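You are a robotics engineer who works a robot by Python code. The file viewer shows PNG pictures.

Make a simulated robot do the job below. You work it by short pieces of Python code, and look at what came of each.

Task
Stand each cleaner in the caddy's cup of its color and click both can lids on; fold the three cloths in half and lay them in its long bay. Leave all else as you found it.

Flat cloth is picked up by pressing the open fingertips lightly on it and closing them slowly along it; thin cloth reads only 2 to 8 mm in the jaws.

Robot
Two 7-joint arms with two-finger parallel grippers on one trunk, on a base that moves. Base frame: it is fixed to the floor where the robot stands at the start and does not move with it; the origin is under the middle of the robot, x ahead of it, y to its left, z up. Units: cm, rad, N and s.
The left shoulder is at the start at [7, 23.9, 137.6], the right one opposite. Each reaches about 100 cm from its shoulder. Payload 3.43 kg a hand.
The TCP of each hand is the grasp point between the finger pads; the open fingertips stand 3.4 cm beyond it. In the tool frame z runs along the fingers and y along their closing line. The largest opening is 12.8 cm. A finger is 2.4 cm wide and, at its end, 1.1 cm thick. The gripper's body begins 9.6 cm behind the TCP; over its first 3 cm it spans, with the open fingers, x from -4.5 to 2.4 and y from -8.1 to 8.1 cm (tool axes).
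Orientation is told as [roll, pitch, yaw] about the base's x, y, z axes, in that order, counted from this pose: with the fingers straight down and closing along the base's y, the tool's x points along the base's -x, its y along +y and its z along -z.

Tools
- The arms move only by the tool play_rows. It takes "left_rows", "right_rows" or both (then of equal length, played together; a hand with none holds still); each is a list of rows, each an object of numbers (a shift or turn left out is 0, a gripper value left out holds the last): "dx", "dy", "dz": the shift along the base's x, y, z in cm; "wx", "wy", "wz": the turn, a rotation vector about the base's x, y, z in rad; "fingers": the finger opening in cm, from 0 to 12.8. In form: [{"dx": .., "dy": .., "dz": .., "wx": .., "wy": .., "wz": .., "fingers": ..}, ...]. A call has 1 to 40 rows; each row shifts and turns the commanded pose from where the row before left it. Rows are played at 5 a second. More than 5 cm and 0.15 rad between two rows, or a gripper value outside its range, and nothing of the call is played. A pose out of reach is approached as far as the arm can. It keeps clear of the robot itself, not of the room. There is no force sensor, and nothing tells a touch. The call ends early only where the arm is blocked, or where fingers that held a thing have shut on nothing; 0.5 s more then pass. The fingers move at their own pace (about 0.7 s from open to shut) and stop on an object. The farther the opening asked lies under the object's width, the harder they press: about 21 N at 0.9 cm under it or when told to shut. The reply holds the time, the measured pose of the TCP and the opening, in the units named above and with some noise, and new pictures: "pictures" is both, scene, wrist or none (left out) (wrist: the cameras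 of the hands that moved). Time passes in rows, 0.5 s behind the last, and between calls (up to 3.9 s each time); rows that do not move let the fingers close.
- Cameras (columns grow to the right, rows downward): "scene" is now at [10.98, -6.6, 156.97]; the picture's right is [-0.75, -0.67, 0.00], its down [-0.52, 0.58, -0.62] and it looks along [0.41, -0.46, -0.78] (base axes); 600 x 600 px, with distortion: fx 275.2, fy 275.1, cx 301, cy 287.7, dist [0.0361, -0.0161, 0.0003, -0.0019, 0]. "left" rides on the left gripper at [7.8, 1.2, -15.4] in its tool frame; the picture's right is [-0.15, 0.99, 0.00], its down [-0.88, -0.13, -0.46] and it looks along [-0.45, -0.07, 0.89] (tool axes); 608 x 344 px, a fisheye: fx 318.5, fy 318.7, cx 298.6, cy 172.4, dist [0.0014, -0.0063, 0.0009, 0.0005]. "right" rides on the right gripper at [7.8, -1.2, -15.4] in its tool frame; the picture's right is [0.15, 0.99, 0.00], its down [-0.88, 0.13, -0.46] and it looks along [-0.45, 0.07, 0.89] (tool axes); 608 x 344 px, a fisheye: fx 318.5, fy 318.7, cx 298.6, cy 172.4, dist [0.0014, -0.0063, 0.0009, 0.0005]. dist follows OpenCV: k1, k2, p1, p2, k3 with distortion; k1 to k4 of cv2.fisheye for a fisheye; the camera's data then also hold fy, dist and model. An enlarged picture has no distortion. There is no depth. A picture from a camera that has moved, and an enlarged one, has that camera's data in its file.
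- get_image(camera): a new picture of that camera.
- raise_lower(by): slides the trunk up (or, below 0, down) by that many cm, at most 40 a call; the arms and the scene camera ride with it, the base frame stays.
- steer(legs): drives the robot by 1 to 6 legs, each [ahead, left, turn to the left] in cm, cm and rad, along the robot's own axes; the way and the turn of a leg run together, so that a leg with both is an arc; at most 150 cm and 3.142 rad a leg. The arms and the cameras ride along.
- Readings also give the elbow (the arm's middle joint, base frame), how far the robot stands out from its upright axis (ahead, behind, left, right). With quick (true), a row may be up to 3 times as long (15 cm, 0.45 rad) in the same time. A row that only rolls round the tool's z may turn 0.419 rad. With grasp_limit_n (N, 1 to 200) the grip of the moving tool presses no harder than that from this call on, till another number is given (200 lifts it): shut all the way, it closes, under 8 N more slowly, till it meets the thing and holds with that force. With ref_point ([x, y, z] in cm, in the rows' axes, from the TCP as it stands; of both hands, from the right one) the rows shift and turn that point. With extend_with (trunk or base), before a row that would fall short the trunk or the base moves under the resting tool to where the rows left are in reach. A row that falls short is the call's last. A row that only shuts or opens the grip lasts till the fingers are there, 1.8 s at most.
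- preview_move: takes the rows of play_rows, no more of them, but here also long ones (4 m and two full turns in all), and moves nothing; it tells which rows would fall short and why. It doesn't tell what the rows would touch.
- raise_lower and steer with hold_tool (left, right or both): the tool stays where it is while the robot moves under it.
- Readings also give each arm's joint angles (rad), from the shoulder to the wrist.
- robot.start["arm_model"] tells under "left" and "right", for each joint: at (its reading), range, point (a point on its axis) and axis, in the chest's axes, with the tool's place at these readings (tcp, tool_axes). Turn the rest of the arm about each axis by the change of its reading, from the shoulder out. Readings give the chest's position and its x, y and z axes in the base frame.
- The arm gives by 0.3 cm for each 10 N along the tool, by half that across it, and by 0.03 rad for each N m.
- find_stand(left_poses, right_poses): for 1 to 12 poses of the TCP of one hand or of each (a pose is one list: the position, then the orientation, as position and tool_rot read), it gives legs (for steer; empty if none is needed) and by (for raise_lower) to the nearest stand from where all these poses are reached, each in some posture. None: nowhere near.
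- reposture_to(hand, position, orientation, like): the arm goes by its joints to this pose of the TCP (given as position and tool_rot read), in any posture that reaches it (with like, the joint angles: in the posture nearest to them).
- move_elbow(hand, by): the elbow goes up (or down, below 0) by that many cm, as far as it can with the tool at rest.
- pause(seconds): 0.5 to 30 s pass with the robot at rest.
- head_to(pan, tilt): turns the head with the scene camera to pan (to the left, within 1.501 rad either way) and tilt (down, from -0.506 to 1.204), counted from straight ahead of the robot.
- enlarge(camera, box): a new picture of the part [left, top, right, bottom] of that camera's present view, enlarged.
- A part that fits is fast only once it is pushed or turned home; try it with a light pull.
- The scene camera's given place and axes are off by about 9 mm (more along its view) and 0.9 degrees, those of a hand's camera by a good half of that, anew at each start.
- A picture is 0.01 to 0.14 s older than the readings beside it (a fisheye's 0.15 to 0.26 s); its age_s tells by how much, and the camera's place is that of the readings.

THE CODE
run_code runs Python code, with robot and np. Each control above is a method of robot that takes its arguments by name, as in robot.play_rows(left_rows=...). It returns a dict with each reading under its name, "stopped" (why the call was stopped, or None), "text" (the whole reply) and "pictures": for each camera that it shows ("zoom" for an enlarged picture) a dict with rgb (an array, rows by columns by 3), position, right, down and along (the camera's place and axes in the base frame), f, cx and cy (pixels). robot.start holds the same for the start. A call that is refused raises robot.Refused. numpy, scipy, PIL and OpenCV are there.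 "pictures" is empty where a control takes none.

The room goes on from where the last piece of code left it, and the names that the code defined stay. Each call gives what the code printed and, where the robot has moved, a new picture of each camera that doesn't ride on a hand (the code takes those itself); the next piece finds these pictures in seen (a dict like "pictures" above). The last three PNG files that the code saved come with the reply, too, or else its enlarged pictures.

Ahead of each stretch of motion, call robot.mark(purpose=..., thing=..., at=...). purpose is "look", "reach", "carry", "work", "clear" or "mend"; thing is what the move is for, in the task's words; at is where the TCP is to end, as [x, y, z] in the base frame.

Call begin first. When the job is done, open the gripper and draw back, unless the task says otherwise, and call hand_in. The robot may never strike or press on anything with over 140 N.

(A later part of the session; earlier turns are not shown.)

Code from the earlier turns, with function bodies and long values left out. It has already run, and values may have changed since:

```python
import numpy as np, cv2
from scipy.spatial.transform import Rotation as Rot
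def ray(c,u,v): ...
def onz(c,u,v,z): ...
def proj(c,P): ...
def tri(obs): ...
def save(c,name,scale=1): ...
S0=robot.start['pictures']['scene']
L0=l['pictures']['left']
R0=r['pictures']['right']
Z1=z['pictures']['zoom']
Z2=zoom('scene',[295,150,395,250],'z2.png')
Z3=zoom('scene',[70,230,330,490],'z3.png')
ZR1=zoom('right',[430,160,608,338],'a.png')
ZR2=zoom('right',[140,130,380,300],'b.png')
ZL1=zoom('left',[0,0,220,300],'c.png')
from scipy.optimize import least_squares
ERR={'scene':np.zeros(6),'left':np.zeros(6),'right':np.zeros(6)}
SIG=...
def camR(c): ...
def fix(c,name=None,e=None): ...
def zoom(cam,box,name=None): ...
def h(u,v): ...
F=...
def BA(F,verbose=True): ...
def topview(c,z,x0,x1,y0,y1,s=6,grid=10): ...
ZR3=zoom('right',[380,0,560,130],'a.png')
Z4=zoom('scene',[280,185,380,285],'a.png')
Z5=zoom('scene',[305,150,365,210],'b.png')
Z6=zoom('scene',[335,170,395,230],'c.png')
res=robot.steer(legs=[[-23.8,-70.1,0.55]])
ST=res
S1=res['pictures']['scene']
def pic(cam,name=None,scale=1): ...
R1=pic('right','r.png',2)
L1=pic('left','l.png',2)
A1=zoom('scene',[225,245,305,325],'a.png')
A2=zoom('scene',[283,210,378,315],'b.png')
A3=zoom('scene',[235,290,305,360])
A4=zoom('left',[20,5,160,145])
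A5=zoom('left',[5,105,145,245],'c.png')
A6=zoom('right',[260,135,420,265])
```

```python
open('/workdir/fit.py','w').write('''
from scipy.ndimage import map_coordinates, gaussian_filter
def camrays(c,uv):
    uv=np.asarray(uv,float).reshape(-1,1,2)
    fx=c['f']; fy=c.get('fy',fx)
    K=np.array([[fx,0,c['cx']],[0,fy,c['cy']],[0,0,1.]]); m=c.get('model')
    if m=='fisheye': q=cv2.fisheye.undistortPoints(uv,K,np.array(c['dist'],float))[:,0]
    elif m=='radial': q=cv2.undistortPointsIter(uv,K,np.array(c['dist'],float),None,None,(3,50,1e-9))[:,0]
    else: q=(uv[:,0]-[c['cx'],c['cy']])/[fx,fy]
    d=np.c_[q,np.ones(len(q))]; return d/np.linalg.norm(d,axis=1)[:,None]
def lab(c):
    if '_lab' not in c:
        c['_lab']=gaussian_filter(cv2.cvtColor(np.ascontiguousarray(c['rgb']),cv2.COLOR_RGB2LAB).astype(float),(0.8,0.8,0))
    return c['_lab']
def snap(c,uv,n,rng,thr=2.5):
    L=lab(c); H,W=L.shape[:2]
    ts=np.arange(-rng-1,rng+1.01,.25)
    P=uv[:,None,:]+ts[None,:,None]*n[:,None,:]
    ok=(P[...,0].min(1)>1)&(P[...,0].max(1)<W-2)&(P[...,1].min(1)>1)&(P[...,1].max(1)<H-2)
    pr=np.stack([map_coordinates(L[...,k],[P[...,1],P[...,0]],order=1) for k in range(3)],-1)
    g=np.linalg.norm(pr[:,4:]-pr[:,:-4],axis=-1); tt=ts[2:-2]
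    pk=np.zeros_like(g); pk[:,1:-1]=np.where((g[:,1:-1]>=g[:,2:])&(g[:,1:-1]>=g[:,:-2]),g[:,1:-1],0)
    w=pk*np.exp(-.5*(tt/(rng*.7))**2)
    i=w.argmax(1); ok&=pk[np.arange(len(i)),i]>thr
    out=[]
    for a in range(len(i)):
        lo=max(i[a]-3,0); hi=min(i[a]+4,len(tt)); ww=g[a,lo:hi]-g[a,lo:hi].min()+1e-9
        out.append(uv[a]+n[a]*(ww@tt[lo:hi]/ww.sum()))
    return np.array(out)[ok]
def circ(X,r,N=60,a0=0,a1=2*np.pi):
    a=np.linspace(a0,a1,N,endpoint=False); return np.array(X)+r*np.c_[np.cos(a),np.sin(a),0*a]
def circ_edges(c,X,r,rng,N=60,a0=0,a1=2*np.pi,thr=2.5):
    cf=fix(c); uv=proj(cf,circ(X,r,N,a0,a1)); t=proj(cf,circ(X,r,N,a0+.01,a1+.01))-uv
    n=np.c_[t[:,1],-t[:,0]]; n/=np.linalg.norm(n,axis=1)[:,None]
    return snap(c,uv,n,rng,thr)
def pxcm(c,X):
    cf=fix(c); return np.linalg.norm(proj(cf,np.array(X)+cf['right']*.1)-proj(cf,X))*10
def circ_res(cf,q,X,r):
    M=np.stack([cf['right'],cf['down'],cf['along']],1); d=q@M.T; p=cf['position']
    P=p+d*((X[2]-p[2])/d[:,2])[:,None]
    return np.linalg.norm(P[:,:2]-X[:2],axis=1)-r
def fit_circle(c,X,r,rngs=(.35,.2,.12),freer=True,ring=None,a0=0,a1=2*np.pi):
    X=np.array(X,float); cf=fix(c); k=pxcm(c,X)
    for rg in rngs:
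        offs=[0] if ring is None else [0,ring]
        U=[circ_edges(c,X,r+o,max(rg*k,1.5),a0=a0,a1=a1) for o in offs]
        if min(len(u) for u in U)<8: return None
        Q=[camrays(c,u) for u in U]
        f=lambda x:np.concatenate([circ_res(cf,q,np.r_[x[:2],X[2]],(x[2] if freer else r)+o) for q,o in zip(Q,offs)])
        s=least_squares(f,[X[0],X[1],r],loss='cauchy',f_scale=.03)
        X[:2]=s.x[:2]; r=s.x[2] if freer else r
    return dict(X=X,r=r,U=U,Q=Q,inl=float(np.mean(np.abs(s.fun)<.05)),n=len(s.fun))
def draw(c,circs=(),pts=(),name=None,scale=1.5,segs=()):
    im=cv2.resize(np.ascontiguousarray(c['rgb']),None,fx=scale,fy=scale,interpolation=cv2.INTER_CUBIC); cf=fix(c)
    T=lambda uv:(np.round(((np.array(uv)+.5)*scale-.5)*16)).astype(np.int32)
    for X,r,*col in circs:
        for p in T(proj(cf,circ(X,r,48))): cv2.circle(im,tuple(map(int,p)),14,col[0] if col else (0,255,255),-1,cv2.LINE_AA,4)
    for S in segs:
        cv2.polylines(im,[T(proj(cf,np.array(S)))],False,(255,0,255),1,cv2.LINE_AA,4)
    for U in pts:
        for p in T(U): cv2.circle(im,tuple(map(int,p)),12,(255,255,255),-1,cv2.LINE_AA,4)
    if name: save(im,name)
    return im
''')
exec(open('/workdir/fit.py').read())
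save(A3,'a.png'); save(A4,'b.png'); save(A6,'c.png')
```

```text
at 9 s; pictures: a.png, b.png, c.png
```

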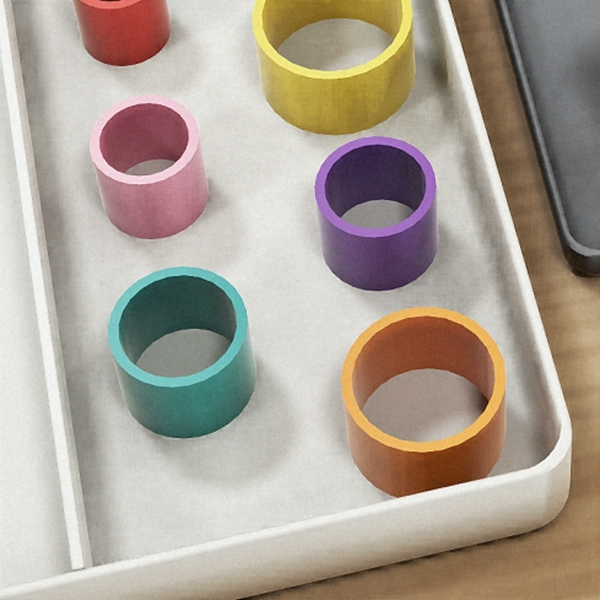

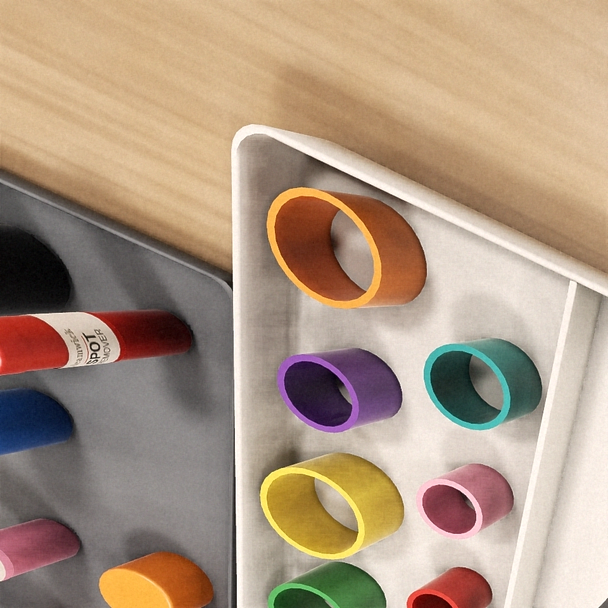

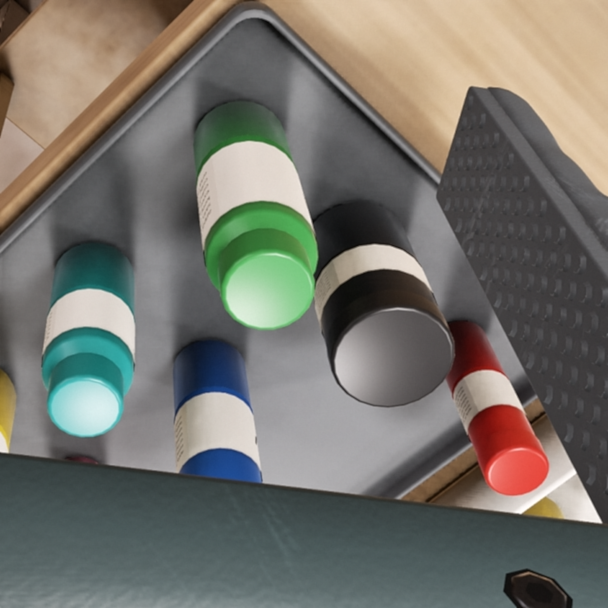

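```python
cupobs={'blue':[(Z4,115,119),(ZL1,156,519),(A1,301,95),(A5,309,402)],
'green':[(Z4,195,165),(ZL1,114,474),(A1,332,215),(A5,314,306)],
'yellow':[(Z4,281,216),(ZL1,63,428),(A1,365,342),(A5,318,190),(A4,313,513)],
'purple':[(Z4,373,272),(A1,403,497),(A3,376,184),(A5,325,55),(A4,318,394)],
'orange':[(Z4,469,328),(ZR2,139,310),(A3,423,378),(A4,324,247)],
'black':[(Z4,78,186),(ZL1,184,493),(A1,151,181),(A5,441,399)],
'red':[(Z4,161,241),(ZL1,144,448),(A1,175,314),(A5,455,299)],
'pink':[(Z4,249,297),(ZL1,96,395),(A1,201,460),(A3,146,141),(A5,472,190),(A4,450,508)],
'teal':[(Z4,343,354),(ZL1,37,331),(A3,179,326),(A4,467,387)]}
rin=dict(blue=1.85,green=2.1,yellow=2.6,purple=1.8,orange=2.3,black=2.4,red=1.4,pink=1.55,teal=1.95)
CF={}; allU={}
for n,obs in cupobs.items():
    o=[]; rr=[]
    for c,u,v in obs:
        X=onz(fix(c),u,v,86.6)
        f=fit_circle(c,X,rin[n],rngs=(.16,.12,.1),ring=.35)
        uv=proj(fix(c),f['X'])[0]; o.append((c,*uv)); rr.append((round(f['r'],2),round(f['inl'],2),(uv-[u,v]).round(1).tolist()))
        allU.setdefault(id(c),[]).extend(f['U'])
    CF['cup_'+n]=('cup',o); print(n,rr)
draw(A1,pts=allU[id(A1)],name='a.png');draw(A5,pts=allU[id(A5)],name='b.png');None
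```

```text
blue [(np.float64(1.9), 0.97, [-0.3, -1.5]), (np.float64(1.71), 0.43, [0.1, -1.5]), (np.float64(1.91), 0.97, [-0.3, -0.1]), (np.float64(1.92), 0.97, [-0.4, 2.2])]
green [(np.float64(2.14), 0.97, [0.5, 0.6]), (np.float64(2.14), 0.35, [0.8, 1.3]), (np.float64(2.16), 0.97, [-1.0, 0.9]), (np.float64(2.18), 0.97, [-0.9, 0.1])]
yellow [(np.float64(2.64), 0.98, [0.3, 0.7]), (np.float64(2.63), 0.68, [0.4, 0.2]), (np.float64(2.64), 0.56, [0.1, 0.9]), (np.float64(2.68), 0.98, [0.2, 1.8]), (np.float64(2.68), 0.97, [-0.4, 1.5])]
purple [(np.float64(1.8), 0.99, [-0.5, -1.1]), (np.float64(1.82), 0.99, [-0.8, 2.5]), (np.float64(1.82), 0.99, [-1.1, 1.5]), (np.float64(1.83), 0.98, [-0.7, 1.7]), (np.float64(1.83), 0.97, [0.0, 0.1])]
orange [(np.float64(2.4), 0.98, [0.5, 0.8]), (np.float64(2.16), 0.55, [0.3, 0.6]), (np.float64(2.42), 1.0, [0.1, -0.4]), (np.float64(2.43), 1.0, [0.5, 2.8])]
black [(np.float64(2.49), 0.91, [-0.5, 1.6]), (np.float64(2.49), 0.64, [1.2, 0.0]), (np.float64(2.51), 0.97, [-0.6, 1.5]), (np.float64(2.53), 0.95, [-1.1, 1.1])]
red [(np.float64(1.4), 0.97, [-0.1, -0.9]), (np.float64(1.39), 0.58, [-0.8, 0.2]), (np.float64(1.41), 0.97, [-1.0, -0.9]), (np.float64(1.42), 0.98, [-0.6, 2.3])]
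pink [(np.float64(1.6), 0.97, [0.7, -1.0]), (np.float64(1.42), 0.48, [-0.8, 0.2]), (np.float64(1.61), 1.0, [-0.8, -1.4]), (np.float64(1.62), 1.0, [-2.4, -2.3]), (np.float64(1.63), 0.99, [-0.7, -4.0]), (np.float64(1.63), 0.99, [-1.0, 1.3])]
teal [(np.float64(2.0), 0.95, [1.5, 1.6]), (np.float64(1.99), 0.4, [0.6, 1.6]), (np.float64(2.02), 0.99, [-1.7, -0.7]), (np.float64(2.03), 0.99, [-0.2, 0.8])]
at 9 s; pictures: a.png, b.png
```

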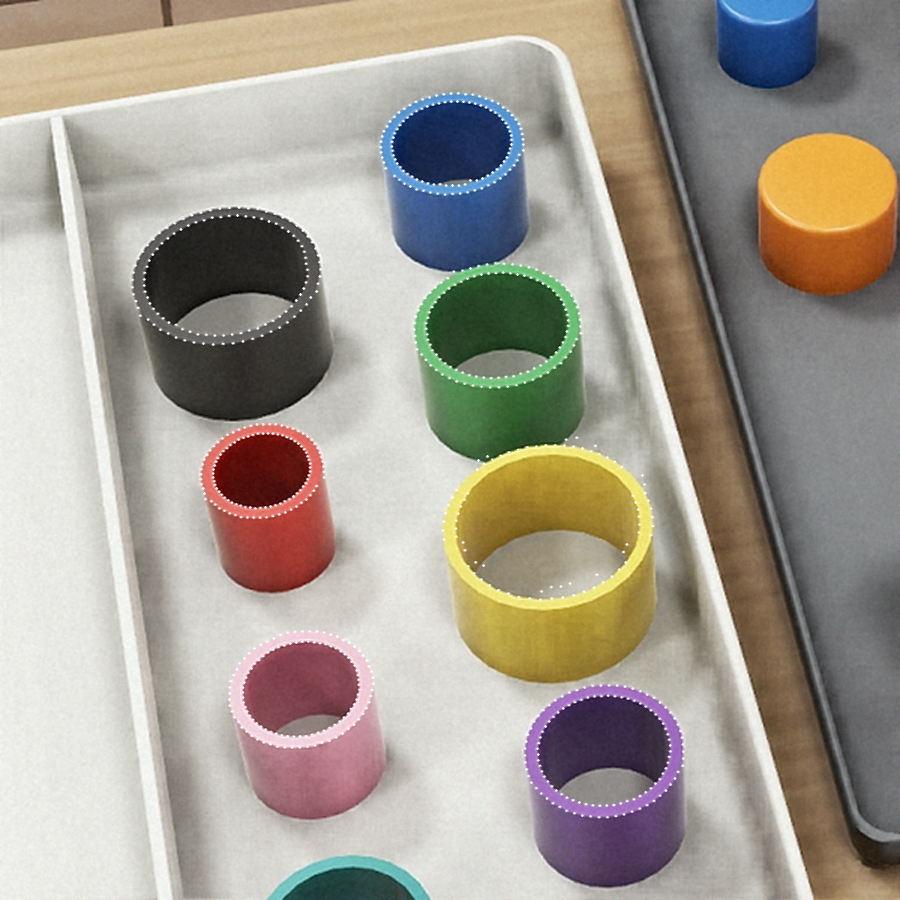

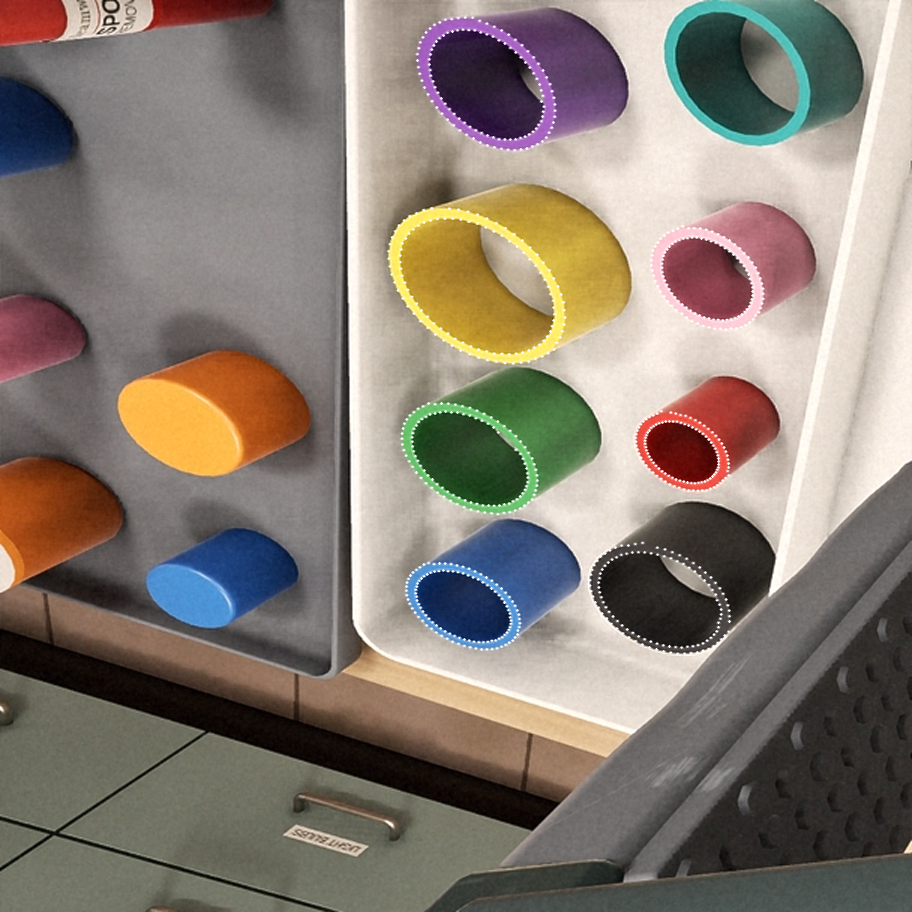

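```python
for c in (S0,Z1,Z2,Z3,Z4,Z5,Z6,L0,ZL1,R0,ZR1,ZR2,ZR3): c['stand']=0
open('/workdir/ba2.py','w').write('''
STAND={}
def fix(c,name=None,e=None,se=None):
    e=ERR[c['cam']] if e is None else e
    if '_M' not in c: c['_M']=camR(c)
    M=c['_M']; d={k:v for k,v in c.items() if k!='_M'}
    p=np.array(c['position'],float)+M@e[:3]
    M2=M@Rot.from_rotvec(e[3:]).as_matrix()
    se=STAND.get(c.get('stand')) if se is None else se
    if se is not None:
        Rz=Rot.from_rotvec([se[3],se[4],se[2]]).as_matrix(); o=np.array([50,-70,85.])
        p=Rz@(p-o)+o+[se[0],se[1],se[5]]; M2=Rz@M2
    d['position']=p
    d['right'],d['down'],d['along']=M2[:,0],M2[:,1],M2[:,2]
    return d
def BA(F,verbose=True,stands=(0,),extra=None,show=True):
    names=list(F); groups=sorted({g for g,_ in F.values() if g})
    X0=[tri([(fix(o[0]),o[1],o[2]) for o in F[n][1]])[0] for n in names]
    g0=[np.mean([X0[i][2] for i,n in enumerate(names) if F[n][0]==g]) for g in groups]
    cams=['scene','left','right']; ns=len(stands); o0=18+6*ns
    x0=np.concatenate([ERR[k] for k in cams]+[STAND.get(s,np.zeros(6)) for s in stands]+[np.ravel(X0),g0])
    per={}
    for i,n in enumerate(names):
        for o in F[n][1]:
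            c=o[0]; per.setdefault(id(c),[c,[],[],[]]); e=per[id(c)]
            e[1].append(i); e[2].append((o[1],o[2])); e[3].append(o[3] if len(o)>3 else 1.5)
    for e in per.values():
        e.append(camrays(e[0],e[2])); e[3]=np.array(e[3])
    def res(x):
        E={k:x[6*i:6*i+6] for i,k in enumerate(cams)}
        SE={s:x[18+6*i:24+6*i] for i,s in enumerate(stands)}
        X=x[o0:o0+3*len(names)].reshape(-1,3); G=dict(zip(groups,x[o0+3*len(names):]))
        r=[]
        for c,idx,uv,sg,q in per.values():
            cf=fix(c,e=E[c['cam']],se=SE.get(c.get('stand')))
            M=np.stack([cf['right'],cf['down'],cf['along']],1)
            d=(X[idx]-cf['position'])@M; dist=np.linalg.norm(d,axis=1); d/=dist[:,None]
            s=np.sqrt((sg/c['f'])**2+(0.03/dist)**2)
            r.append(((d-q)/s[:,None]).ravel())
        r.append([(X[i][2]-G[F[n][0]])/(0.1 if F[n][0]=='tab' else .03) for i,n in enumerate(names) if F[n][0]])
        for k in cams: r.append(E[k]/SIG[k])
        for s in stands: r.append(SE[s]/np.array([.5,.5,.006,.001,.001,.05]))
        if extra: r.append(extra(E,dict(zip(names,X))))
        return np.concatenate(r)
    s=least_squares(res,x0,loss='soft_l1',f_scale=2,x_scale='jac')
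    x=s.x
    C=np.linalg.inv(s.jac.T@s.jac); sd=np.sqrt(np.diag(C))
    X=dict(zip(names,x[o0:o0+3*len(names)].reshape(-1,3))); SD=dict(zip(names,sd[o0:o0+3*len(names)].reshape(-1,3)))
    for i,k in enumerate(cams): ERR[k]=x[6*i:6*i+6]
    for i,k in enumerate(stands): STAND[k]=x[18+6*i:24+6*i]
    if verbose:
        for i,k in enumerate(cams): print(k,x[6*i:6*i+3],x[6*i+3:6*i+6]*57.3,'sd',sd[6*i:6*i+3],sd[6*i+3:6*i+6]*57.3)
        for k in stands: print('stand',k,STAND[k]*[1,1,57.3,57.3,57.3,1])
        print(dict(zip(groups,x[o0+3*len(names):].round(2).tolist())),sd[o0+3*len(names):],'rms',np.sqrt(np.mean(s.fun**2)))
        if show:
            for n in names: print(n,X[n],SD[n],[round(float(np.linalg.norm(proj(fix(o[0]),X[n])[0]-o[1:3])),1) for o in F[n][1]])
    return X
''')
exec(open('/workdir/ba2.py').read())
G={k:v for k,v in F.items() if v[0]=='tab'}
for k,(g,o) in CF.items():
    G[k]=(g,[(c,u,v,(1.5 if c in () else .5)) for c,u,v in o if not (c is ZL1 or c is ZR2 or (c is A1 and k=='cup_yellow'))]+[(c,u,v,1.5) for c,u,v in cupobs[k[4:]] if (c is ZL1 or c is ZR2 or (c is A1 and k=='cup_yellow'))])
G['tc'][1].append((L1,*h(1157,340)))
G['b1'][1].append((L1,*h(751,121))); G['b2'][1].append((L1,*h(544,376))); G['p1'][1].append((L1,*h(541,439)))
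G['tc2']=('tab',[(R0,*h(95,165)),(R1,*h(880,5))])
G['div']=(None,[(Z4,402,457),(ZR2,317,296),(ZL1,8,259),(A3,77,567),(A4,572,282)])
tops={'red':[(A2,198,451),(Z5,527,549),(Z6,229,349),(A6,516,472)],'black':[(A2,334,431),(Z6,340,286),(A6,394,358)],
'green':[(A2,476,372),(Z6,464,144),(A6,267,292)],'teal':[(A2,409,283),(Z5,573,311),(Z6,277,111),(A6,84,408)],'yellow':[(A2,359,168),(Z5,416,217)],
'pink':[(A2,242,180),(Z5,308,267)],'purple':[(A2,316,58),(Z5,266,110)],'blue':[(A2,290,261),(Z5,480,303),(Z6,180,104)],'orange':[(A2,204,69),(Z5,156,161)],
'blid':[(A2,88,193),(Z5,32,405),(A5,126,395)],'olid':[(A2,118,292),(Z5,176,490),(A5,120,283)]}
for k,o in tops.items(): G['top_'+k]=(None,o)
X=BA(G)
```

```text
scene [ 0.35  0.06 -0.75] [ 0.39  0.82 -0.7 ] sd [0.3  0.27 0.49] [0.11 0.16 0.18]
left [-0.08  0.08  1.09] [-0.36 -0.36 -0.06] sd [0.26 0.23 0.43] [0.19 0.16 0.19]
right [ 0.16  0.04 -0.45] [-0.14  0.04 -0.26] sd [0.27 0.25 0.44] [0.26 0.2  0.22]
stand 0 [ 0.05  0.05  0.01 -0.01  0.    0.02]
{'cup': 87.21, 'tab': 82.82} [0.45 0.48] rms 0.48107144894881704
tc [33.84  7.56 82.8 ] [0.44 0.58 0.49] [0.8, 2.3, 0.5]
b1 [ 37.01 -42.41  82.87] [0.33 0.35 0.49] [0.5, 3.7, 1.4]
b2 [ 60.55 -48.22  82.86] [0.36 0.35 0.49] [0.3, 2.4, 1.3]
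p1 [ 66.42 -46.18  82.82] [0.38 0.36 0.49] [0.3, 0.4, 0.2]
p2 [ 68.6  -21.31  82.82] [0.44 0.44 0.49] [0.9, 0.8]
o1 [ 68.37 -19.9   82.82] [0.44 0.45 0.49] [0.8, 0.8]
o2 [70.44  4.84 82.82] [0.51 0.57 0.49] [1.6, 1.1]
cup_blue [ 78.79 -83.6   87.21] [0.34 0.27 0.45] [0.1, 0.3, 0.3, 2.4]
cup_green [ 70.81 -83.23  87.21] [0.32 0.26 0.45] [0.0, 0.1, 0.2, 2.7]
cup_yellow [ 62.86 -82.89  87.21] [0.29 0.25 0.45] [0.3, 0.5, 0.4, 0.7, 7.2]
cup_purple [ 54.84 -82.49  87.21] [0.28 0.24 0.45] [0.3, 0.2, 0.2, 0.1, 0.1]
cup_orange [ 46.85 -82.13  87.21] [0.27 0.24 0.45] [0.4, 0.3, 0.2, 3.4]
cup_black [ 75.14 -75.73  87.21] [0.33 0.26 0.45] [0.1, 0.3, 0.3, 1.2]
cup_red [ 67.17 -75.36  87.21] [0.31 0.25 0.45] [0.1, 0.2, 0.1, 0.9]
cup_pink [ 59.18 -75.    87.21] [0.29 0.24 0.45] [0.2, 0.1, 0.3, 0.1, 0.1, 2.2]
cup_teal [ 51.2  -74.63  87.21] [0.27 0.24 0.45] [0.3, 0.2, 0.1, 4.2]
tc2 [  25.84 -111.72   82.78] [0.4  0.38 0.48] [2.5, 1.5]
div [ 43.37 -69.85  87.27] [0.28 0.25 0.46] [1.3, 0.2, 1.6, 0.4, 1.5]
top_red [ 56.17 -93.6   92.64] [0.28 0.26 0.43] [1.7, 1.6, 1.6, 0.4]
top_black [  55.6  -101.12   92.28] [0.28 0.27 0.44] [3.3, 1.5, 1.1]
top_green [  55.13 -108.56   95.61] [0.28 0.28 0.43] [1.8, 0.6, 0.8]
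top_teal [  64.43 -109.18   93.12] [0.31 0.29 0.44] [2.2, 2.2, 2.1, 1.7]
top_yellow [  73.63 -109.84   93.73] [0.37 0.35 0.47] [0.4, 0.4]
top_pink [  74.17 -102.42   94.1 ] [0.36 0.32 0.46] [0.4, 0.4]
top_purple [  82.86 -110.47   95.15] [0.41 0.37 0.47] [1.4, 1.2]
top_blue [  64.93 -101.74   96.34] [0.32 0.3  0.45] [0.9, 0.2, 0.6]
top_orange [  83.47 -103.12   95.29] [0.4  0.34 0.46] [0.1, 0.1]
top_blid [ 83.93 -95.64  86.25] [0.4  0.32 0.48] [0.9, 0.3, 1.5]
top_olid [ 74.69 -94.91  86.23] [0.36 0.3  0.48] [0.4, 0.9, 1.9]
at 9 s; pictures: none, as the robot has not moved
```

```python
def toolR(rot):
    return Rot.from_euler('xyz',rot).as_matrix()@np.diag([-1.,1,-1])
def tool2base(hand,P,st=None):
    st=st or ST
    return np.array(st[hand+'_position'])+np.array(P,float)@toolR(st[hand+'_tool_rot']).T
T1=zoom('right',[150,95,230,175]); T2=zoom('right',[355,125,435,205])
ims=[]
for c,s in ((T1,-1),(T2,1)):
    y=s*6.4
    seg=[tool2base('right',[[1.2,y,0],[1.2,y,3.4],[-1.2,y,3.4],[-1.2,y,0]]),tool2base('right',[[1.2,y,3.4],[1.2,y+s*1.1,3.4],[1.2,y+s*1.1,0]])]
    ims.append(draw(c,segs=seg,scale=1))
save(np.hstack(ims),'a.png')
T3=zoom('left',[155,125,235,205]); T4=zoom('left',[375,95,455,175])
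ims=[]
for c,s in ((T3,-1),(T4,1)):
    y=s*6.4
    seg=[tool2base('left',[[1.2,y,0],[1.2,y,3.4],[-1.2,y,3.4],[-1.2,y,0]]),tool2base('left',[[1.2,y,3.4],[1.2,y+s*1.1,3.4],[1.2,y+s*1.1,0]])]
    ims.append(draw(c,segs=seg,scale=1))
save(np.hstack(ims),'b.png')
for hand,c in (('right',T1),('left',T3)):
    Rt=toolR(ST[hand+'_tool_rot']); print((c['position']-ST[hand+'_position'])@Rt,(camR(c).T@Rt).round(4).tolist())
```

```text
[  7.74  -1.15 -15.32] [[0.1499, 0.9887, 0.0002], [-0.8788, 0.1334, -0.4581], [-0.453, 0.0685, 0.8889]]
[  7.87   1.1  -15.45] [[-0.1428, 0.9897, 0.0009], [-0.8798, -0.1265, -0.4583], [-0.4535, -0.0662, 0.8888]]
at 9 s; pictures: a.png, b.png
```

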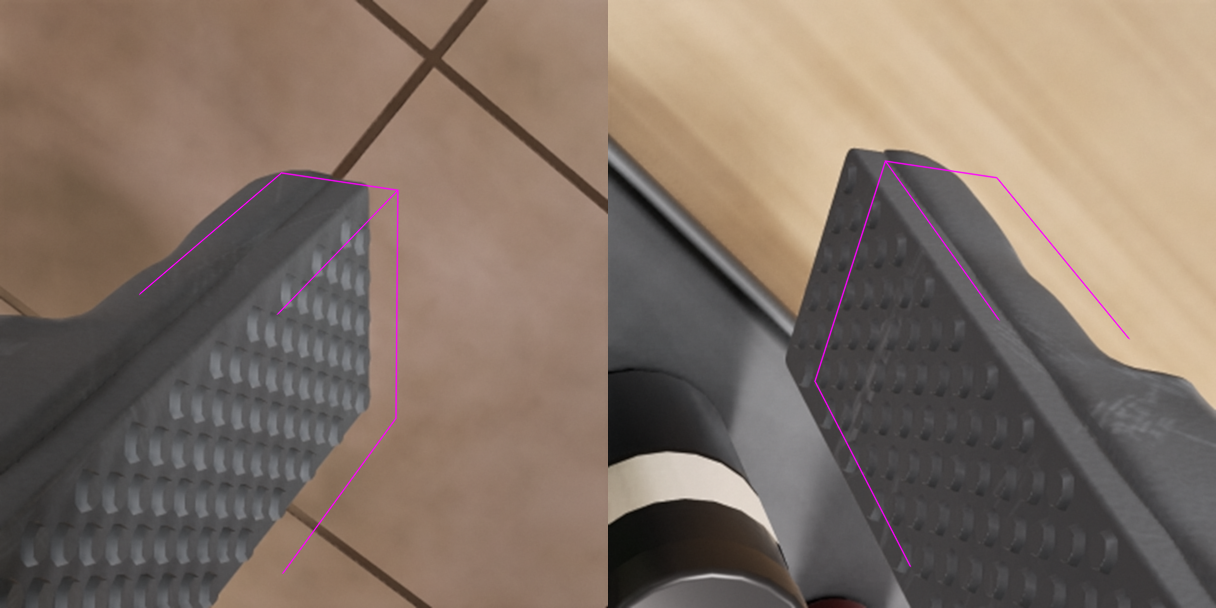

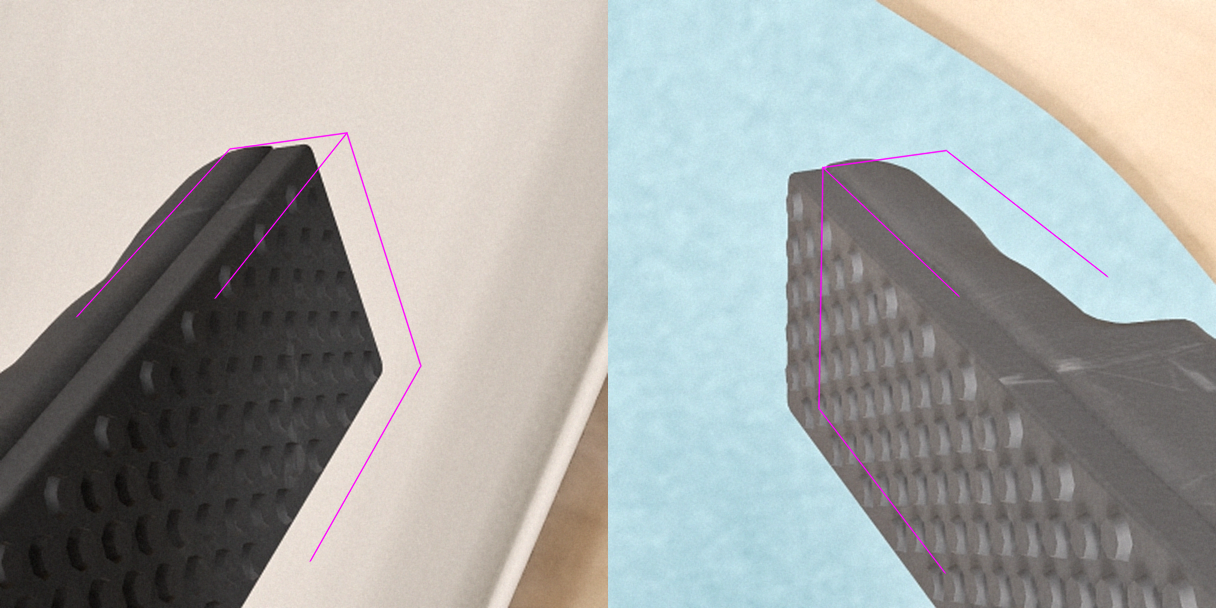

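```python
MOUNT_SAMPLES={'left':[],'right':[]}
def addmount(hand,st,c):
    Rt=toolR(st[hand+'_tool_rot']); MOUNT_SAMPLES[hand].append(((c['position']-st[hand+'_position'])@Rt,Rt.T@camR(c)))
for hand,a,b in (('left',L0,L1),('right',R0,R1)):
    addmount(hand,robot.start,a); addmount(hand,ST,b)
    for p,M in MOUNT_SAMPLES[hand]: print(hand,p.round(2),M.T.round(4).tolist())
g1=robot.get_image(camera='right'); print(g1['text']); print(g1.keys())
```

```text
left [  7.81   1.08 -15.44] [[-0.1441, 0.9896, 0.0002], [-0.8798, -0.1281, -0.4577], [-0.4529, -0.0661, 0.8891]]
left [  7.87   1.1  -15.45] [[-0.1428, 0.9897, 0.0009], [-0.8798, -0.1265, -0.4583], [-0.4535, -0.0662, 0.8888]]
right [  7.74  -1.14 -15.32] [[0.1488, 0.9889, -0.001], [-0.8792, 0.1318, -0.4579], [-0.4526, 0.069, 0.889]]
right [  7.74  -1.15 -15.32] [[0.1499, 0.9887, 0.0002], [-0.8788, 0.1334, -0.4581], [-0.453, 0.0685, 0.8889]]
taken
dict_keys(['stopped', 'text', 'taken', 'pictures'])
at 9 s; pictures: none, as the robot has not moved
```

```python
def mount(hand):
    p=np.mean([s[0] for s in MOUNT_SAMPLES[hand]],0); M=Rot.from_matrix([s[1] for s in MOUNT_SAMPLES[hand]]).mean().as_matrix()
    return p,M
TIPS=[('right',T1,367,183,[1.2,-6.4,3.4]),('right',T1,370,408,[-1.2,-6.4,3.4]),('right',T2,242,147,[1.2,6.4,3.4]),('right',T2,177,358,[-1.2,6.4,3.4]),
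('left',T3,312,143,[1.2,-6.4,3.4]),('left',T3,384,369,[-1.2,-6.4,3.4]),('left',T4,182,173,[1.2,6.4,3.4]),('left',T4,179,406,[-1.2,6.4,3.4])]
def make_extra():
    mt={k:mount(k) for k in ('left','right')}; qs=[camrays(c,[(u,v)])[0] for _,c,u,v,_ in TIPS]
    def extra(E,X):
        r=[]
        for (hand,c,u,v,P),q in zip(TIPS,qs):
            p,M=mt[hand]; e=E[hand]
            d=Rot.from_rotvec(e[3:]).as_matrix().T@(M.T@(np.array(P)-p)-e[:3]); n=np.linalg.norm(d)
            r+=list((d/n-q)*n/0.04)
        return np.array(r)
    return extra
X=BA(G,extra=make_extra())
print(make_extra()(ERR,X).reshape(-1,3)*.04)
```

```text
scene [ 0.1   0.23 -0.91] [ 0.4   0.82 -0.71] sd [0.19 0.17 0.18] [0.11 0.13 0.12]
left [ 0.23 -0.01  1.09] [-0.45 -0.35 -0.09] sd [0.06 0.07 0.06] [0.18 0.14 0.1 ]
right [ 0.43  0.23 -0.52] [ 0.03  0.09 -0.13] sd [0.08 0.09 0.07] [0.22 0.19 0.13]
stand 0 [-0.13  0.06  0.01 -0.02  0.    0.02]
{'cup': 87.18, 'tab': 82.81} [0.13 0.2 ] rms 0.5101748645795771
tc [33.69  7.92 82.8 ] [0.23 0.29 0.21] [0.5, 0.8, 0.7]
b1 [ 36.87 -42.1   82.85] [0.16 0.19 0.21] [0.5, 3.2, 1.2]
b2 [ 60.42 -47.91  82.85] [0.22 0.2  0.21] [0.3, 2.3, 1.1]
p1 [ 66.29 -45.86  82.81] [0.24 0.2  0.21] [0.2, 0.5, 0.3]
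p2 [ 68.45 -20.97  82.81] [0.28 0.22 0.22] [0.8, 0.7]
o1 [ 68.23 -19.56  82.81] [0.28 0.21 0.22] [0.8, 0.7]
o2 [70.28  5.19 82.81] [0.32 0.26 0.22] [1.6, 1.2]
cup_blue [ 78.69 -83.31  87.18] [0.14 0.1  0.14] [0.1, 0.3, 0.4, 2.5]
cup_green [ 70.7  -82.94  87.18] [0.12 0.09 0.14] [0.1, 0.1, 0.2, 2.6]
cup_yellow [ 62.75 -82.6   87.18] [0.1  0.09 0.14] [0.2, 0.5, 0.4, 0.5, 7.3]
cup_purple [ 54.72 -82.2   87.18] [0.09 0.08 0.13] [0.3, 0.2, 0.2, 0.1, 0.0]
cup_orange [ 46.73 -81.84  87.18] [0.08 0.09 0.13] [0.5, 0.3, 0.1, 4.3]
cup_black [ 75.03 -75.43  87.18] [0.13 0.09 0.14] [0.1, 0.3, 0.3, 1.3]
cup_red [ 67.05 -75.07  87.18] [0.11 0.09 0.14] [0.1, 0.2, 0.1, 0.9]
cup_pink [ 59.06 -74.7   87.18] [0.09 0.08 0.13] [0.3, 0.1, 0.2, 0.1, 0.1, 2.2]
cup_teal [ 51.07 -74.33  87.18] [0.08 0.08 0.14] [0.4, 0.2, 0.2, 4.2]
tc2 [  25.56 -111.37   82.77] [0.25 0.26 0.21] [2.3, 1.4]
div [ 43.24 -69.56  87.24] [0.1  0.09 0.18] [1.2, 0.3, 1.8, 0.6, 1.6]
top_red [ 56.06 -93.3   92.64] [0.09 0.11 0.13] [1.6, 1.8, 1.7, 1.1]
top_black [  55.48 -100.81   92.28] [0.1  0.11 0.14] [3.2, 1.7, 0.9]
top_green [  55.02 -108.26   95.61] [0.09 0.09 0.13] [2.1, 0.5, 1.0]
top_teal [  64.33 -108.9    93.1 ] [0.12 0.1  0.14] [2.3, 2.1, 2.1, 1.8]
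top_yellow [  73.53 -109.56   93.71] [0.21 0.21 0.22] [0.4, 0.3]
top_pink [  74.07 -102.14   94.08] [0.2  0.19 0.2 ] [0.4, 0.4]
top_purple [  82.77 -110.19   95.14] [0.24 0.23 0.22] [1.4, 1.2]
top_blue [  64.83 -101.45   96.32] [0.15 0.17 0.18] [0.9, 0.3, 0.6]
top_orange [  83.38 -102.84   95.26] [0.23 0.2  0.21] [0.2, 0.2]
top_blid [ 83.84 -95.36  86.22] [0.22 0.19 0.22] [0.9, 0.3, 1.5]
top_olid [ 74.59 -94.62  86.21] [0.19 0.17 0.21] [0.4, 1.0, 1.9]
[[ 0.02 -0.03 -0.  ]
 [-0.01 -0.   -0.  ]
 [ 0.01 -0.01 -0.  ]
 [-0.02  0.08  0.  ]
 [-0.01 -0.06 -0.01]
 [ 0.03  0.    0.01]
 [-0.01 -0.02 -0.  ]
 [ 0.    0.06  0.  ]]
at 9 s; pictures: none, as the robot has not moved
```

```python
open('/workdir/mv.py','w').write('''
from scipy.spatial.transform import Slerp
def pose(hand,st=None):
    st=st or ST
    return np.array(st[hand+'_position'],float),Rot.from_euler('xyz',st[hand+'_tool_rot'])
def E3(yaw,pitch=0,roll=0): return Rot.from_euler('xyz',[roll,pitch,yaw])
def path(start,wps,v=20,acc=45,w=0.65,blend=4.0,n=None):
    """start=(p,R,gap); wps: dicts p,R,g,v(speed on the leg to it),b(blend at it). gives list of (p,R,g) at 5 Hz"""
    P=[np.array(start[0],float)];Rs=[start[1]];Gs=[start[2]];V=[];B=[0]
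    for q in wps:
        P.append(np.array(q['p'],float) if 'p' in q else P[-1]); Rs.append(q.get('R',Rs[-1])); Gs.append(q.get('g',Gs[-1])); V.append(q.get('v',v)); B.append(q.get('b',blend))
    K=len(P)
    Ls=[max(np.linalg.norm(P[i+1]-P[i]),(Rs[i+1]*Rs[i].inv()).magnitude()*V[i]/w,1e-3) for i in range(K-1)]
    S=np.r_[0,np.cumsum(Ls)]; s=np.linspace(0,S[-1],1500)
    rv=np.array([(r*Rs[0].inv()).as_rotvec() for r in Rs])
    Y=np.c_[np.array(P),rv,np.array(Gs,float)]
    lin=lambda t:np.stack([np.interp(t,S,Y[:,k]) for k in range(7)],-1)
    D=lin(s)
    for i in range(1,K-1):
        b=min(B[i],Ls[i-1]*(.5 if i>1 else .95),Ls[i]*(.5 if i<K-2 else .95))
        if b<=1e-6: continue
        m=np.abs(s-S[i])<b; t=((s[m]-S[i]+b)/(2*b))[:,None]
        D[m]=(1-t)**2*lin(S[i]-b)+2*t*(1-t)*Y[i]+t**2*lin(S[i]+b)
    vm=np.array(V,float)[np.clip(np.searchsorted(S,s)-1,0,K-2)]; ds=s[1]-s[0]
    vm[0]=vm[-1]=1.0
    for i in range(1,len(s)): vm[i]=min(vm[i],np.sqrt(vm[i-1]**2+2*acc*ds))
    for i in range(len(s)-2,-1,-1): vm[i]=min(vm[i],np.sqrt(vm[i+1]**2+2*acc*ds))
    T=np.r_[0,np.cumsum(2*ds/(vm[1:]+vm[:-1]))]
    n=n or max(int(np.ceil(T[-1]*5)),1); tt=np.linspace(0,T[-1],n+1)[1:]
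    O=np.stack([np.interp(tt,T,D[:,k]) for k in range(7)],-1)
    return [(o[:3],Rot.from_rotvec(o[3:6])*Rs[0],float(o[6])) for o in O]
def torows(start,seq,grip=True):
    rows=[];p,R,g=start
    for q,Q,gg in seq:
        d=q-p; wv=(Q*R.inv()).as_rotvec()
        r=dict(dx=float(d[0]),dy=float(d[1]),dz=float(d[2]),wx=float(wv[0]),wy=float(wv[1]),wz=float(wv[2]))
        if grip and abs(gg-g)>1e-6: r['fingers']=float(np.clip(gg,0,12.8))
        rows.append(r); p,R,g=q,Q,gg
    return rows
CMD={}
def cur(hand,meas=False):
    p,R=pose(hand); g=CMD[hand][2] if hand in CMD else ST[hand+'_finger_gap']
    if hand in CMD and not meas: return CMD[hand]
    return (p,R,g)
def brief(res,hands):
    for k in hands:
        print(k,np.array(res[k+'_position']),np.array(res[k+'_tool_rot']).round(3).tolist(),'gap',res[k+'_finger_gap'],'| cmd',CMD[k][0],'| elbow',res[k+'_elbow'],'q',np.round(res[k+'_joint angles'],2).tolist())
    print('t',res['clock'],'chest',res['chest position'],'stopped',res['stopped'])
def play(seqs,meas=False,**kw):
    global ST
    n=max(len(s) for s in seqs.values()); rows={}
    for k,s in seqs.items():
        s=list(s)+[s[-1]]*(n-len(s)); rows[k]=torows(cur(k,meas),s)
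    for i in range(0,n,40):
        res=robot.play_rows(**{k+'_rows':r[i:i+40] for k,r in rows.items()},**kw); ST=res
        if res['stopped']: break
    for k,s in seqs.items():
        CMD[k]=s[-1] if not res['stopped'] else (*pose(k),s[-1][2])
    brief(res,list(seqs))
    if res['stopped']: print(res['text']); raise RuntimeError('stopped: %s'%res['stopped'])
    return res
def go(hand,wps,tail=(),meas=False,kw={},**pk):
    s=path(cur(hand,meas),wps,**pk)
    for g in tail: s.append((s[-1][0],s[-1][1],g))
    return play({hand:s},meas=meas,**kw)
def grip(hand,g,n=1,**kw):
    p,R,_=cur(hand); return play({hand:[(p,R,g)]*n},**kw)
def preview(hand,wps):
    st=cur(hand); seq=[]; R=st[1]
    for q in wps: R=q.get('R',R); seq.append((np.array(q['p'],float),R,st[2]))
    return robot.preview_move(**{hand+'_rows':torows(st,seq)})['text']
''')
exec(open('/workdir/mv.py').read())
YAW=-0.07
print(preview('right',[dict(p=[56,-93.3,103],R=E3(YAW)),dict(p=[56,-93.3,92]),dict(p=[46.7,-82,92]),dict(p=[51,-74,92]),dict(p=[78.7,-83.3,105]),dict(p=[78.7,-83.3,92]),dict(p=[83.8,-95.4,87.2]),dict(p=[82.8,-110.2,106]),dict(p=[82.8,-110.2,92])]))
```

```text
every row is in reach
at 9 s; pictures: scene
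```

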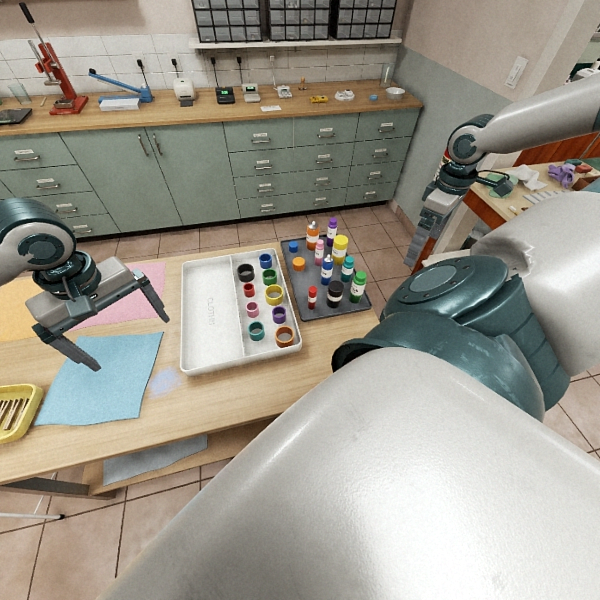

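```python
robot.mark(purpose='reach',thing='red cleaner',at=[56.06,-93.3,91.6])
go('right',[dict(p=[56.06,-93.3,105],R=E3(YAW),g=4.6,b=4.5),dict(p=[56.06,-93.3,99.0])])
B0=pic('right','r.png',2); addmount('right',ST,B0); print(MOUNT_SAMPLES['right'][-1][0])
def zoomat(cam,P,half,name=None,base=None):
    c=base or pic(cam); uv=proj(fix(c),P)[0]; H,W=c['rgb'].shape[:2]
    u=np.clip(uv[0],half,W-half); v=np.clip(uv[1],half,H-half)
    return zoom(cam,[u-half,v-half,u+half,v+half],name)
B1=zoomat('right',[56.06,-93.3,90],75,base=B0)
draw(B1,circs=[(X['top_red'],1.25)],name='a.png');None
```

```text
right [ 55.93 -93.35  99.07] [0.002, 0.002, -0.063] gap 4.73 | cmd [ 56.06 -93.3   99.  ] | elbow [41.2, -123.1, 130.5] q [0.51, 1.41, -0.84, 2.12, 1.27, -1.37, 1.28]
t 12.3 chest [-3.63, -73.53, 137.53] stopped None
[  7.74  -1.13 -15.34]
at 12 s; pictures: scene, r.png, a.png
```

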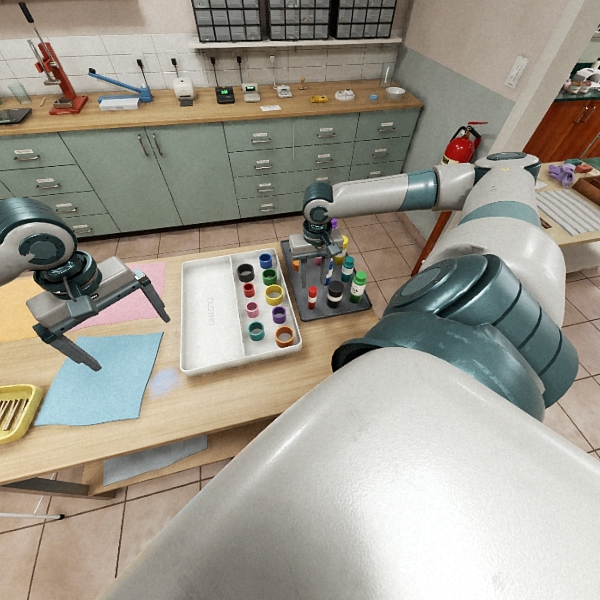

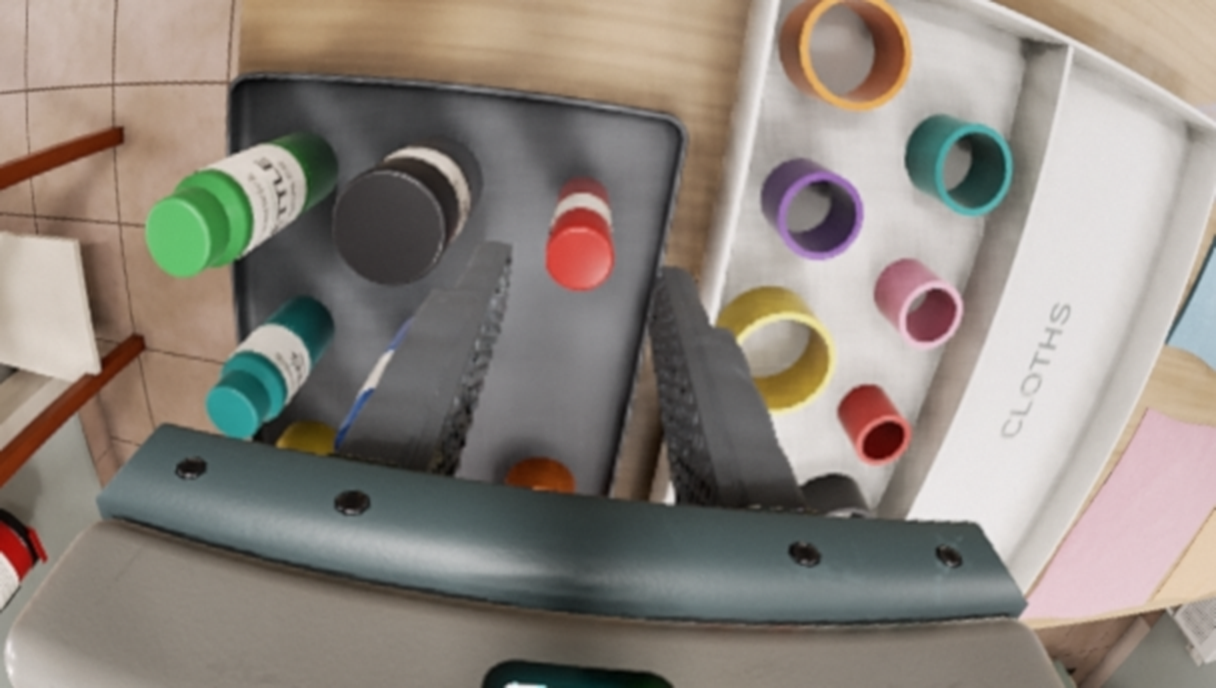

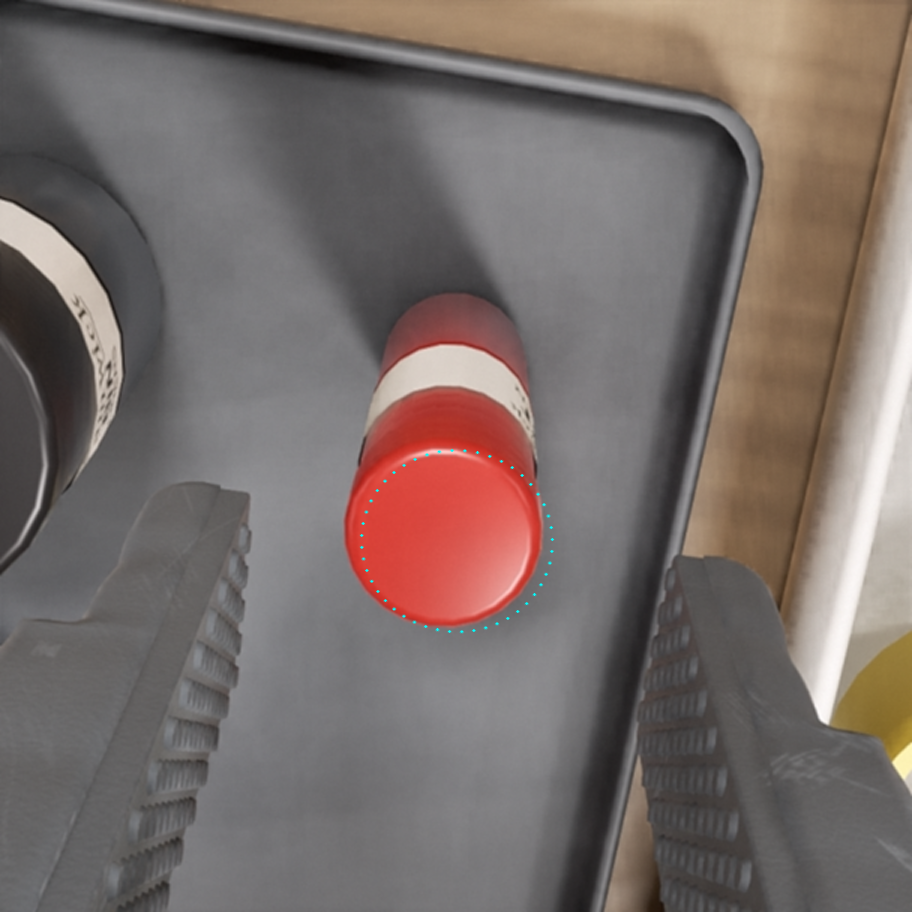

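```python
RIN=dict(blue=1.9,green=2.15,yellow=2.65,purple=1.8,orange=2.4,black=2.5,red=1.4,pink=1.6,teal=2.0)
def see_cup(cam,n,base,add=True,rngs=(.3,.16,.1),name=None):
    P=X['cup_'+n]; k=pxcm(base,P); c=zoomat(cam,P,max(k*(RIN[n]+1.5),51),base=base)
    best=None
    for dx,dy in ((0,0),(.15,0),(-.15,0),(0,.15),(0,-.15)):
        f=fit_circle(c,P+[dx,dy,0],RIN[n],rngs=(.15,.1,.1),ring=.35)
        if f and (best is None or f['inl']*f['n']>best['inl']*best['n']): best=f
    f=best
    if f is None: print('cup',n,'no fit'); return c,None
    print('cup',n,'d',f['X']-P,'r %.2f inl %.2f n %d'%(f['r'],f['inl'],f['n']))
    if add and f['inl']>.7: G['cup_'+n][1].append((c,*proj(fix(c),f['X'])[0],.5))
    if name: draw(c,pts=f['U'],name=name)
    return c,f
RTOP=dict(red=1.25,black=2.3,green=1.55,teal=1.45,yellow=2.45,pink=1.1,purple=1.25,blid=1.65,olid=2.15)
def see_top(cam,n,base,P=None,r=None,name=None,span=1.75):
    P=(X['top_'+n]-[0,0,.12]) if P is None else np.array(P,float); r=r or RTOP[n]; k=pxcm(base,P); c=zoomat(cam,P,max(k*(r+1.5),51),base=base)
    d=P-fix(c)['position']; a=np.arctan2(d[1],d[0])
    f=fit_circle(c,P,r,rngs=(.35,.2,.1),a0=a-span,a1=a+span)
    print('top',n,f['X'],'d',f['X']-P,'r %.2f inl %.2f n %d'%(f['r'],f['inl'],f['n']))
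    f['im']=draw(c,circs=[(f['X'],f['r'])],pts=f['U'],name=name,scale=1 if not name else 1.5)
    return c,f
for n in ('purple','teal','pink','red','orange'): see_cup('right',n,B0)
ims=[]
for n in ('red','black','green','teal'):
    c,f=see_top('right',n,B0); ims.append(f['im']); G['top_'+n][1].append((c,*proj(fix(c),f['X']+[0,0,.12])[0],2.))
save(np.vstack([np.hstack(ims[:2]),np.hstack(ims[2:])]),'a.png')
g=ST['right_finger_gap']/2
TIPS+= [('right',B1,250/1.5,491/1.5,[1.2,-g,3.4]),('right',B1,676/1.5,555/1.5,[1.2,g,3.4])]
X=BA(G,extra=make_extra())
print(make_extra()(ERR,X).reshape(-1,3)*.04)
```

```text
cup purple d [-0.07 -0.14  0.  ] r 1.81 inl 1.00 n 120
cup teal d [-0.08 -0.14  0.  ] r 2.01 inl 1.00 n 120
cup pink d [-0.06 -0.11  0.  ] r 1.61 inl 1.00 n 120
cup red d [-0.   -0.06  0.  ] r 1.42 inl 0.98 n 120
cup orange d [-0.07 -0.17  0.  ] r 2.41 inl 1.00 n 120
top red [ 56.06 -93.55  92.52] d [ 0.   -0.25  0.  ] r 1.22 inl 0.98 n 60
top black [  55.43 -100.97   92.16] d [-0.05 -0.16  0.  ] r 2.38 inl 1.00 n 60
top green [  54.97 -108.6    95.49] d [-0.05 -0.34  0.  ] r 1.58 inl 1.00 n 60
top teal [  64.4  -109.28   92.98] d [ 0.07 -0.37  0.  ] r 1.45 inl 0.92 n 60
scene [ 0.1   0.23 -1.04] [ 0.4   0.95 -0.7 ] sd [0.18 0.16 0.14] [0.1  0.12 0.1 ]
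left [0.3  0.06 1.08] [-0.26 -0.56 -0.05] sd [0.04 0.05 0.06] [0.14 0.1  0.08]
right [ 0.45  0.31 -0.49] [ 0.27  0.03 -0.01] sd [0.05 0.05 0.06] [0.13 0.12 0.1 ]
stand 0 [-0.    0.04  0.01 -0.03  0.   -0.01]
{'cup': 87.22, 'tab': 82.79} [0.08 0.19] rms 0.5290496249346237
tc [33.76  7.81 82.76] [0.21 0.27 0.2 ] [0.9, 1.5, 1.2]
b1 [ 36.83 -42.22  82.83] [0.15 0.18 0.2 ] [0.5, 4.0, 1.4]
b2 [ 60.38 -48.07  82.82] [0.2  0.19 0.2 ] [0.3, 2.5, 1.3]
p1 [ 66.25 -46.03  82.78] [0.22 0.19 0.2 ] [0.3, 0.4, 0.4]
p2 [ 68.44 -21.1   82.78] [0.26 0.2  0.21] [0.9, 0.8]
o1 [ 68.22 -19.68  82.78] [0.26 0.2  0.21] [0.9, 0.8]
o2 [70.28  5.05 82.78] [0.3  0.24 0.21] [1.7, 1.2]
cup_blue [ 78.61 -83.51  87.22] [0.08 0.06 0.09] [0.1, 0.3, 0.4, 2.3]
cup_green [ 70.62 -83.12  87.22] [0.07 0.05 0.09] [0.1, 0.2, 0.3, 2.1]
cup_yellow [ 62.67 -82.78  87.22] [0.06 0.06 0.09] [0.2, 0.5, 0.4, 1.3, 7.1]
cup_purple [ 54.63 -82.37  87.23] [0.04 0.04 0.09] [0.5, 0.3, 0.2, 0.1, 0.1, 0.3]
cup_orange [ 46.64 -81.99  87.22] [0.04 0.05 0.08] [0.7, 0.5, 0.2, 4.9, 0.5]
cup_black [ 74.96 -75.61  87.21] [0.08 0.05 0.09] [0.2, 0.4, 0.3, 1.5]
cup_red [ 66.98 -75.23  87.22] [0.06 0.04 0.09] [0.1, 0.3, 0.1, 0.4, 0.2]
cup_pink [ 58.98 -74.86  87.22] [0.05 0.04 0.09] [0.4, 0.1, 0.3, 0.2, 0.1, 1.5, 0.4]
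cup_teal [ 51.   -74.49  87.22] [0.04 0.05 0.09] [0.5, 0.3, 0.2, 4.3, 0.4]
tc2 [  25.47 -111.38   82.74] [0.23 0.24 0.2 ] [2.3, 1.4]
div [ 43.16 -69.68  87.29] [0.08 0.07 0.15] [1.0, 1.0, 1.6, 0.4, 1.2]
top_red [ 56.01 -93.53  92.68] [0.05 0.04 0.1 ] [1.1, 2.1, 2.0, 1.5, 1.9]
top_black [  55.38 -100.96   92.35] [0.05 0.05 0.1 ] [3.4, 1.2, 0.3, 1.5]
top_green [  54.89 -108.43   95.75] [0.05 0.06 0.09] [2.5, 1.0, 1.8, 2.1]
top_teal [  64.18 -109.09   93.23] [0.06 0.06 0.1 ] [2.4, 3.0, 1.3, 1.3, 3.2]
top_yellow [  73.42 -109.76   93.79] [0.18 0.19 0.19] [0.4, 0.3]
top_pink [  73.97 -102.33   94.15] [0.17 0.16 0.17] [0.4, 0.3]
top_purple [  82.67 -110.4    95.21] [0.21 0.21 0.19] [1.4, 1.2]
top_blue [  64.72 -101.63   96.4 ] [0.12 0.15 0.14] [1.0, 0.3, 0.7]
top_orange [  83.28 -103.04   95.33] [0.2  0.18 0.18] [0.2, 0.1]
top_blid [ 83.75 -95.57  86.27] [0.19 0.16 0.19] [0.9, 0.4, 1.1]
top_olid [ 74.49 -94.82  86.27] [0.16 0.15 0.18] [0.4, 0.9, 1.9]
[[ 0.   -0.01 -0.  ]
 [-0.02  0.02 -0.01]
 [ 0.01 -0.01 -0.  ]
 [-0.01  0.09  0.  ]
 [ 0.01 -0.05 -0.  ]
 [ 0.04  0.01  0.01]
 [-0.01 -0.02 -0.  ]
 [ 0.    0.05  0.  ]
 [ 0.05  0.01  0.01]
 [-0.06 -0.04  0.  ]]
at 12 s; pictures: a.png
```

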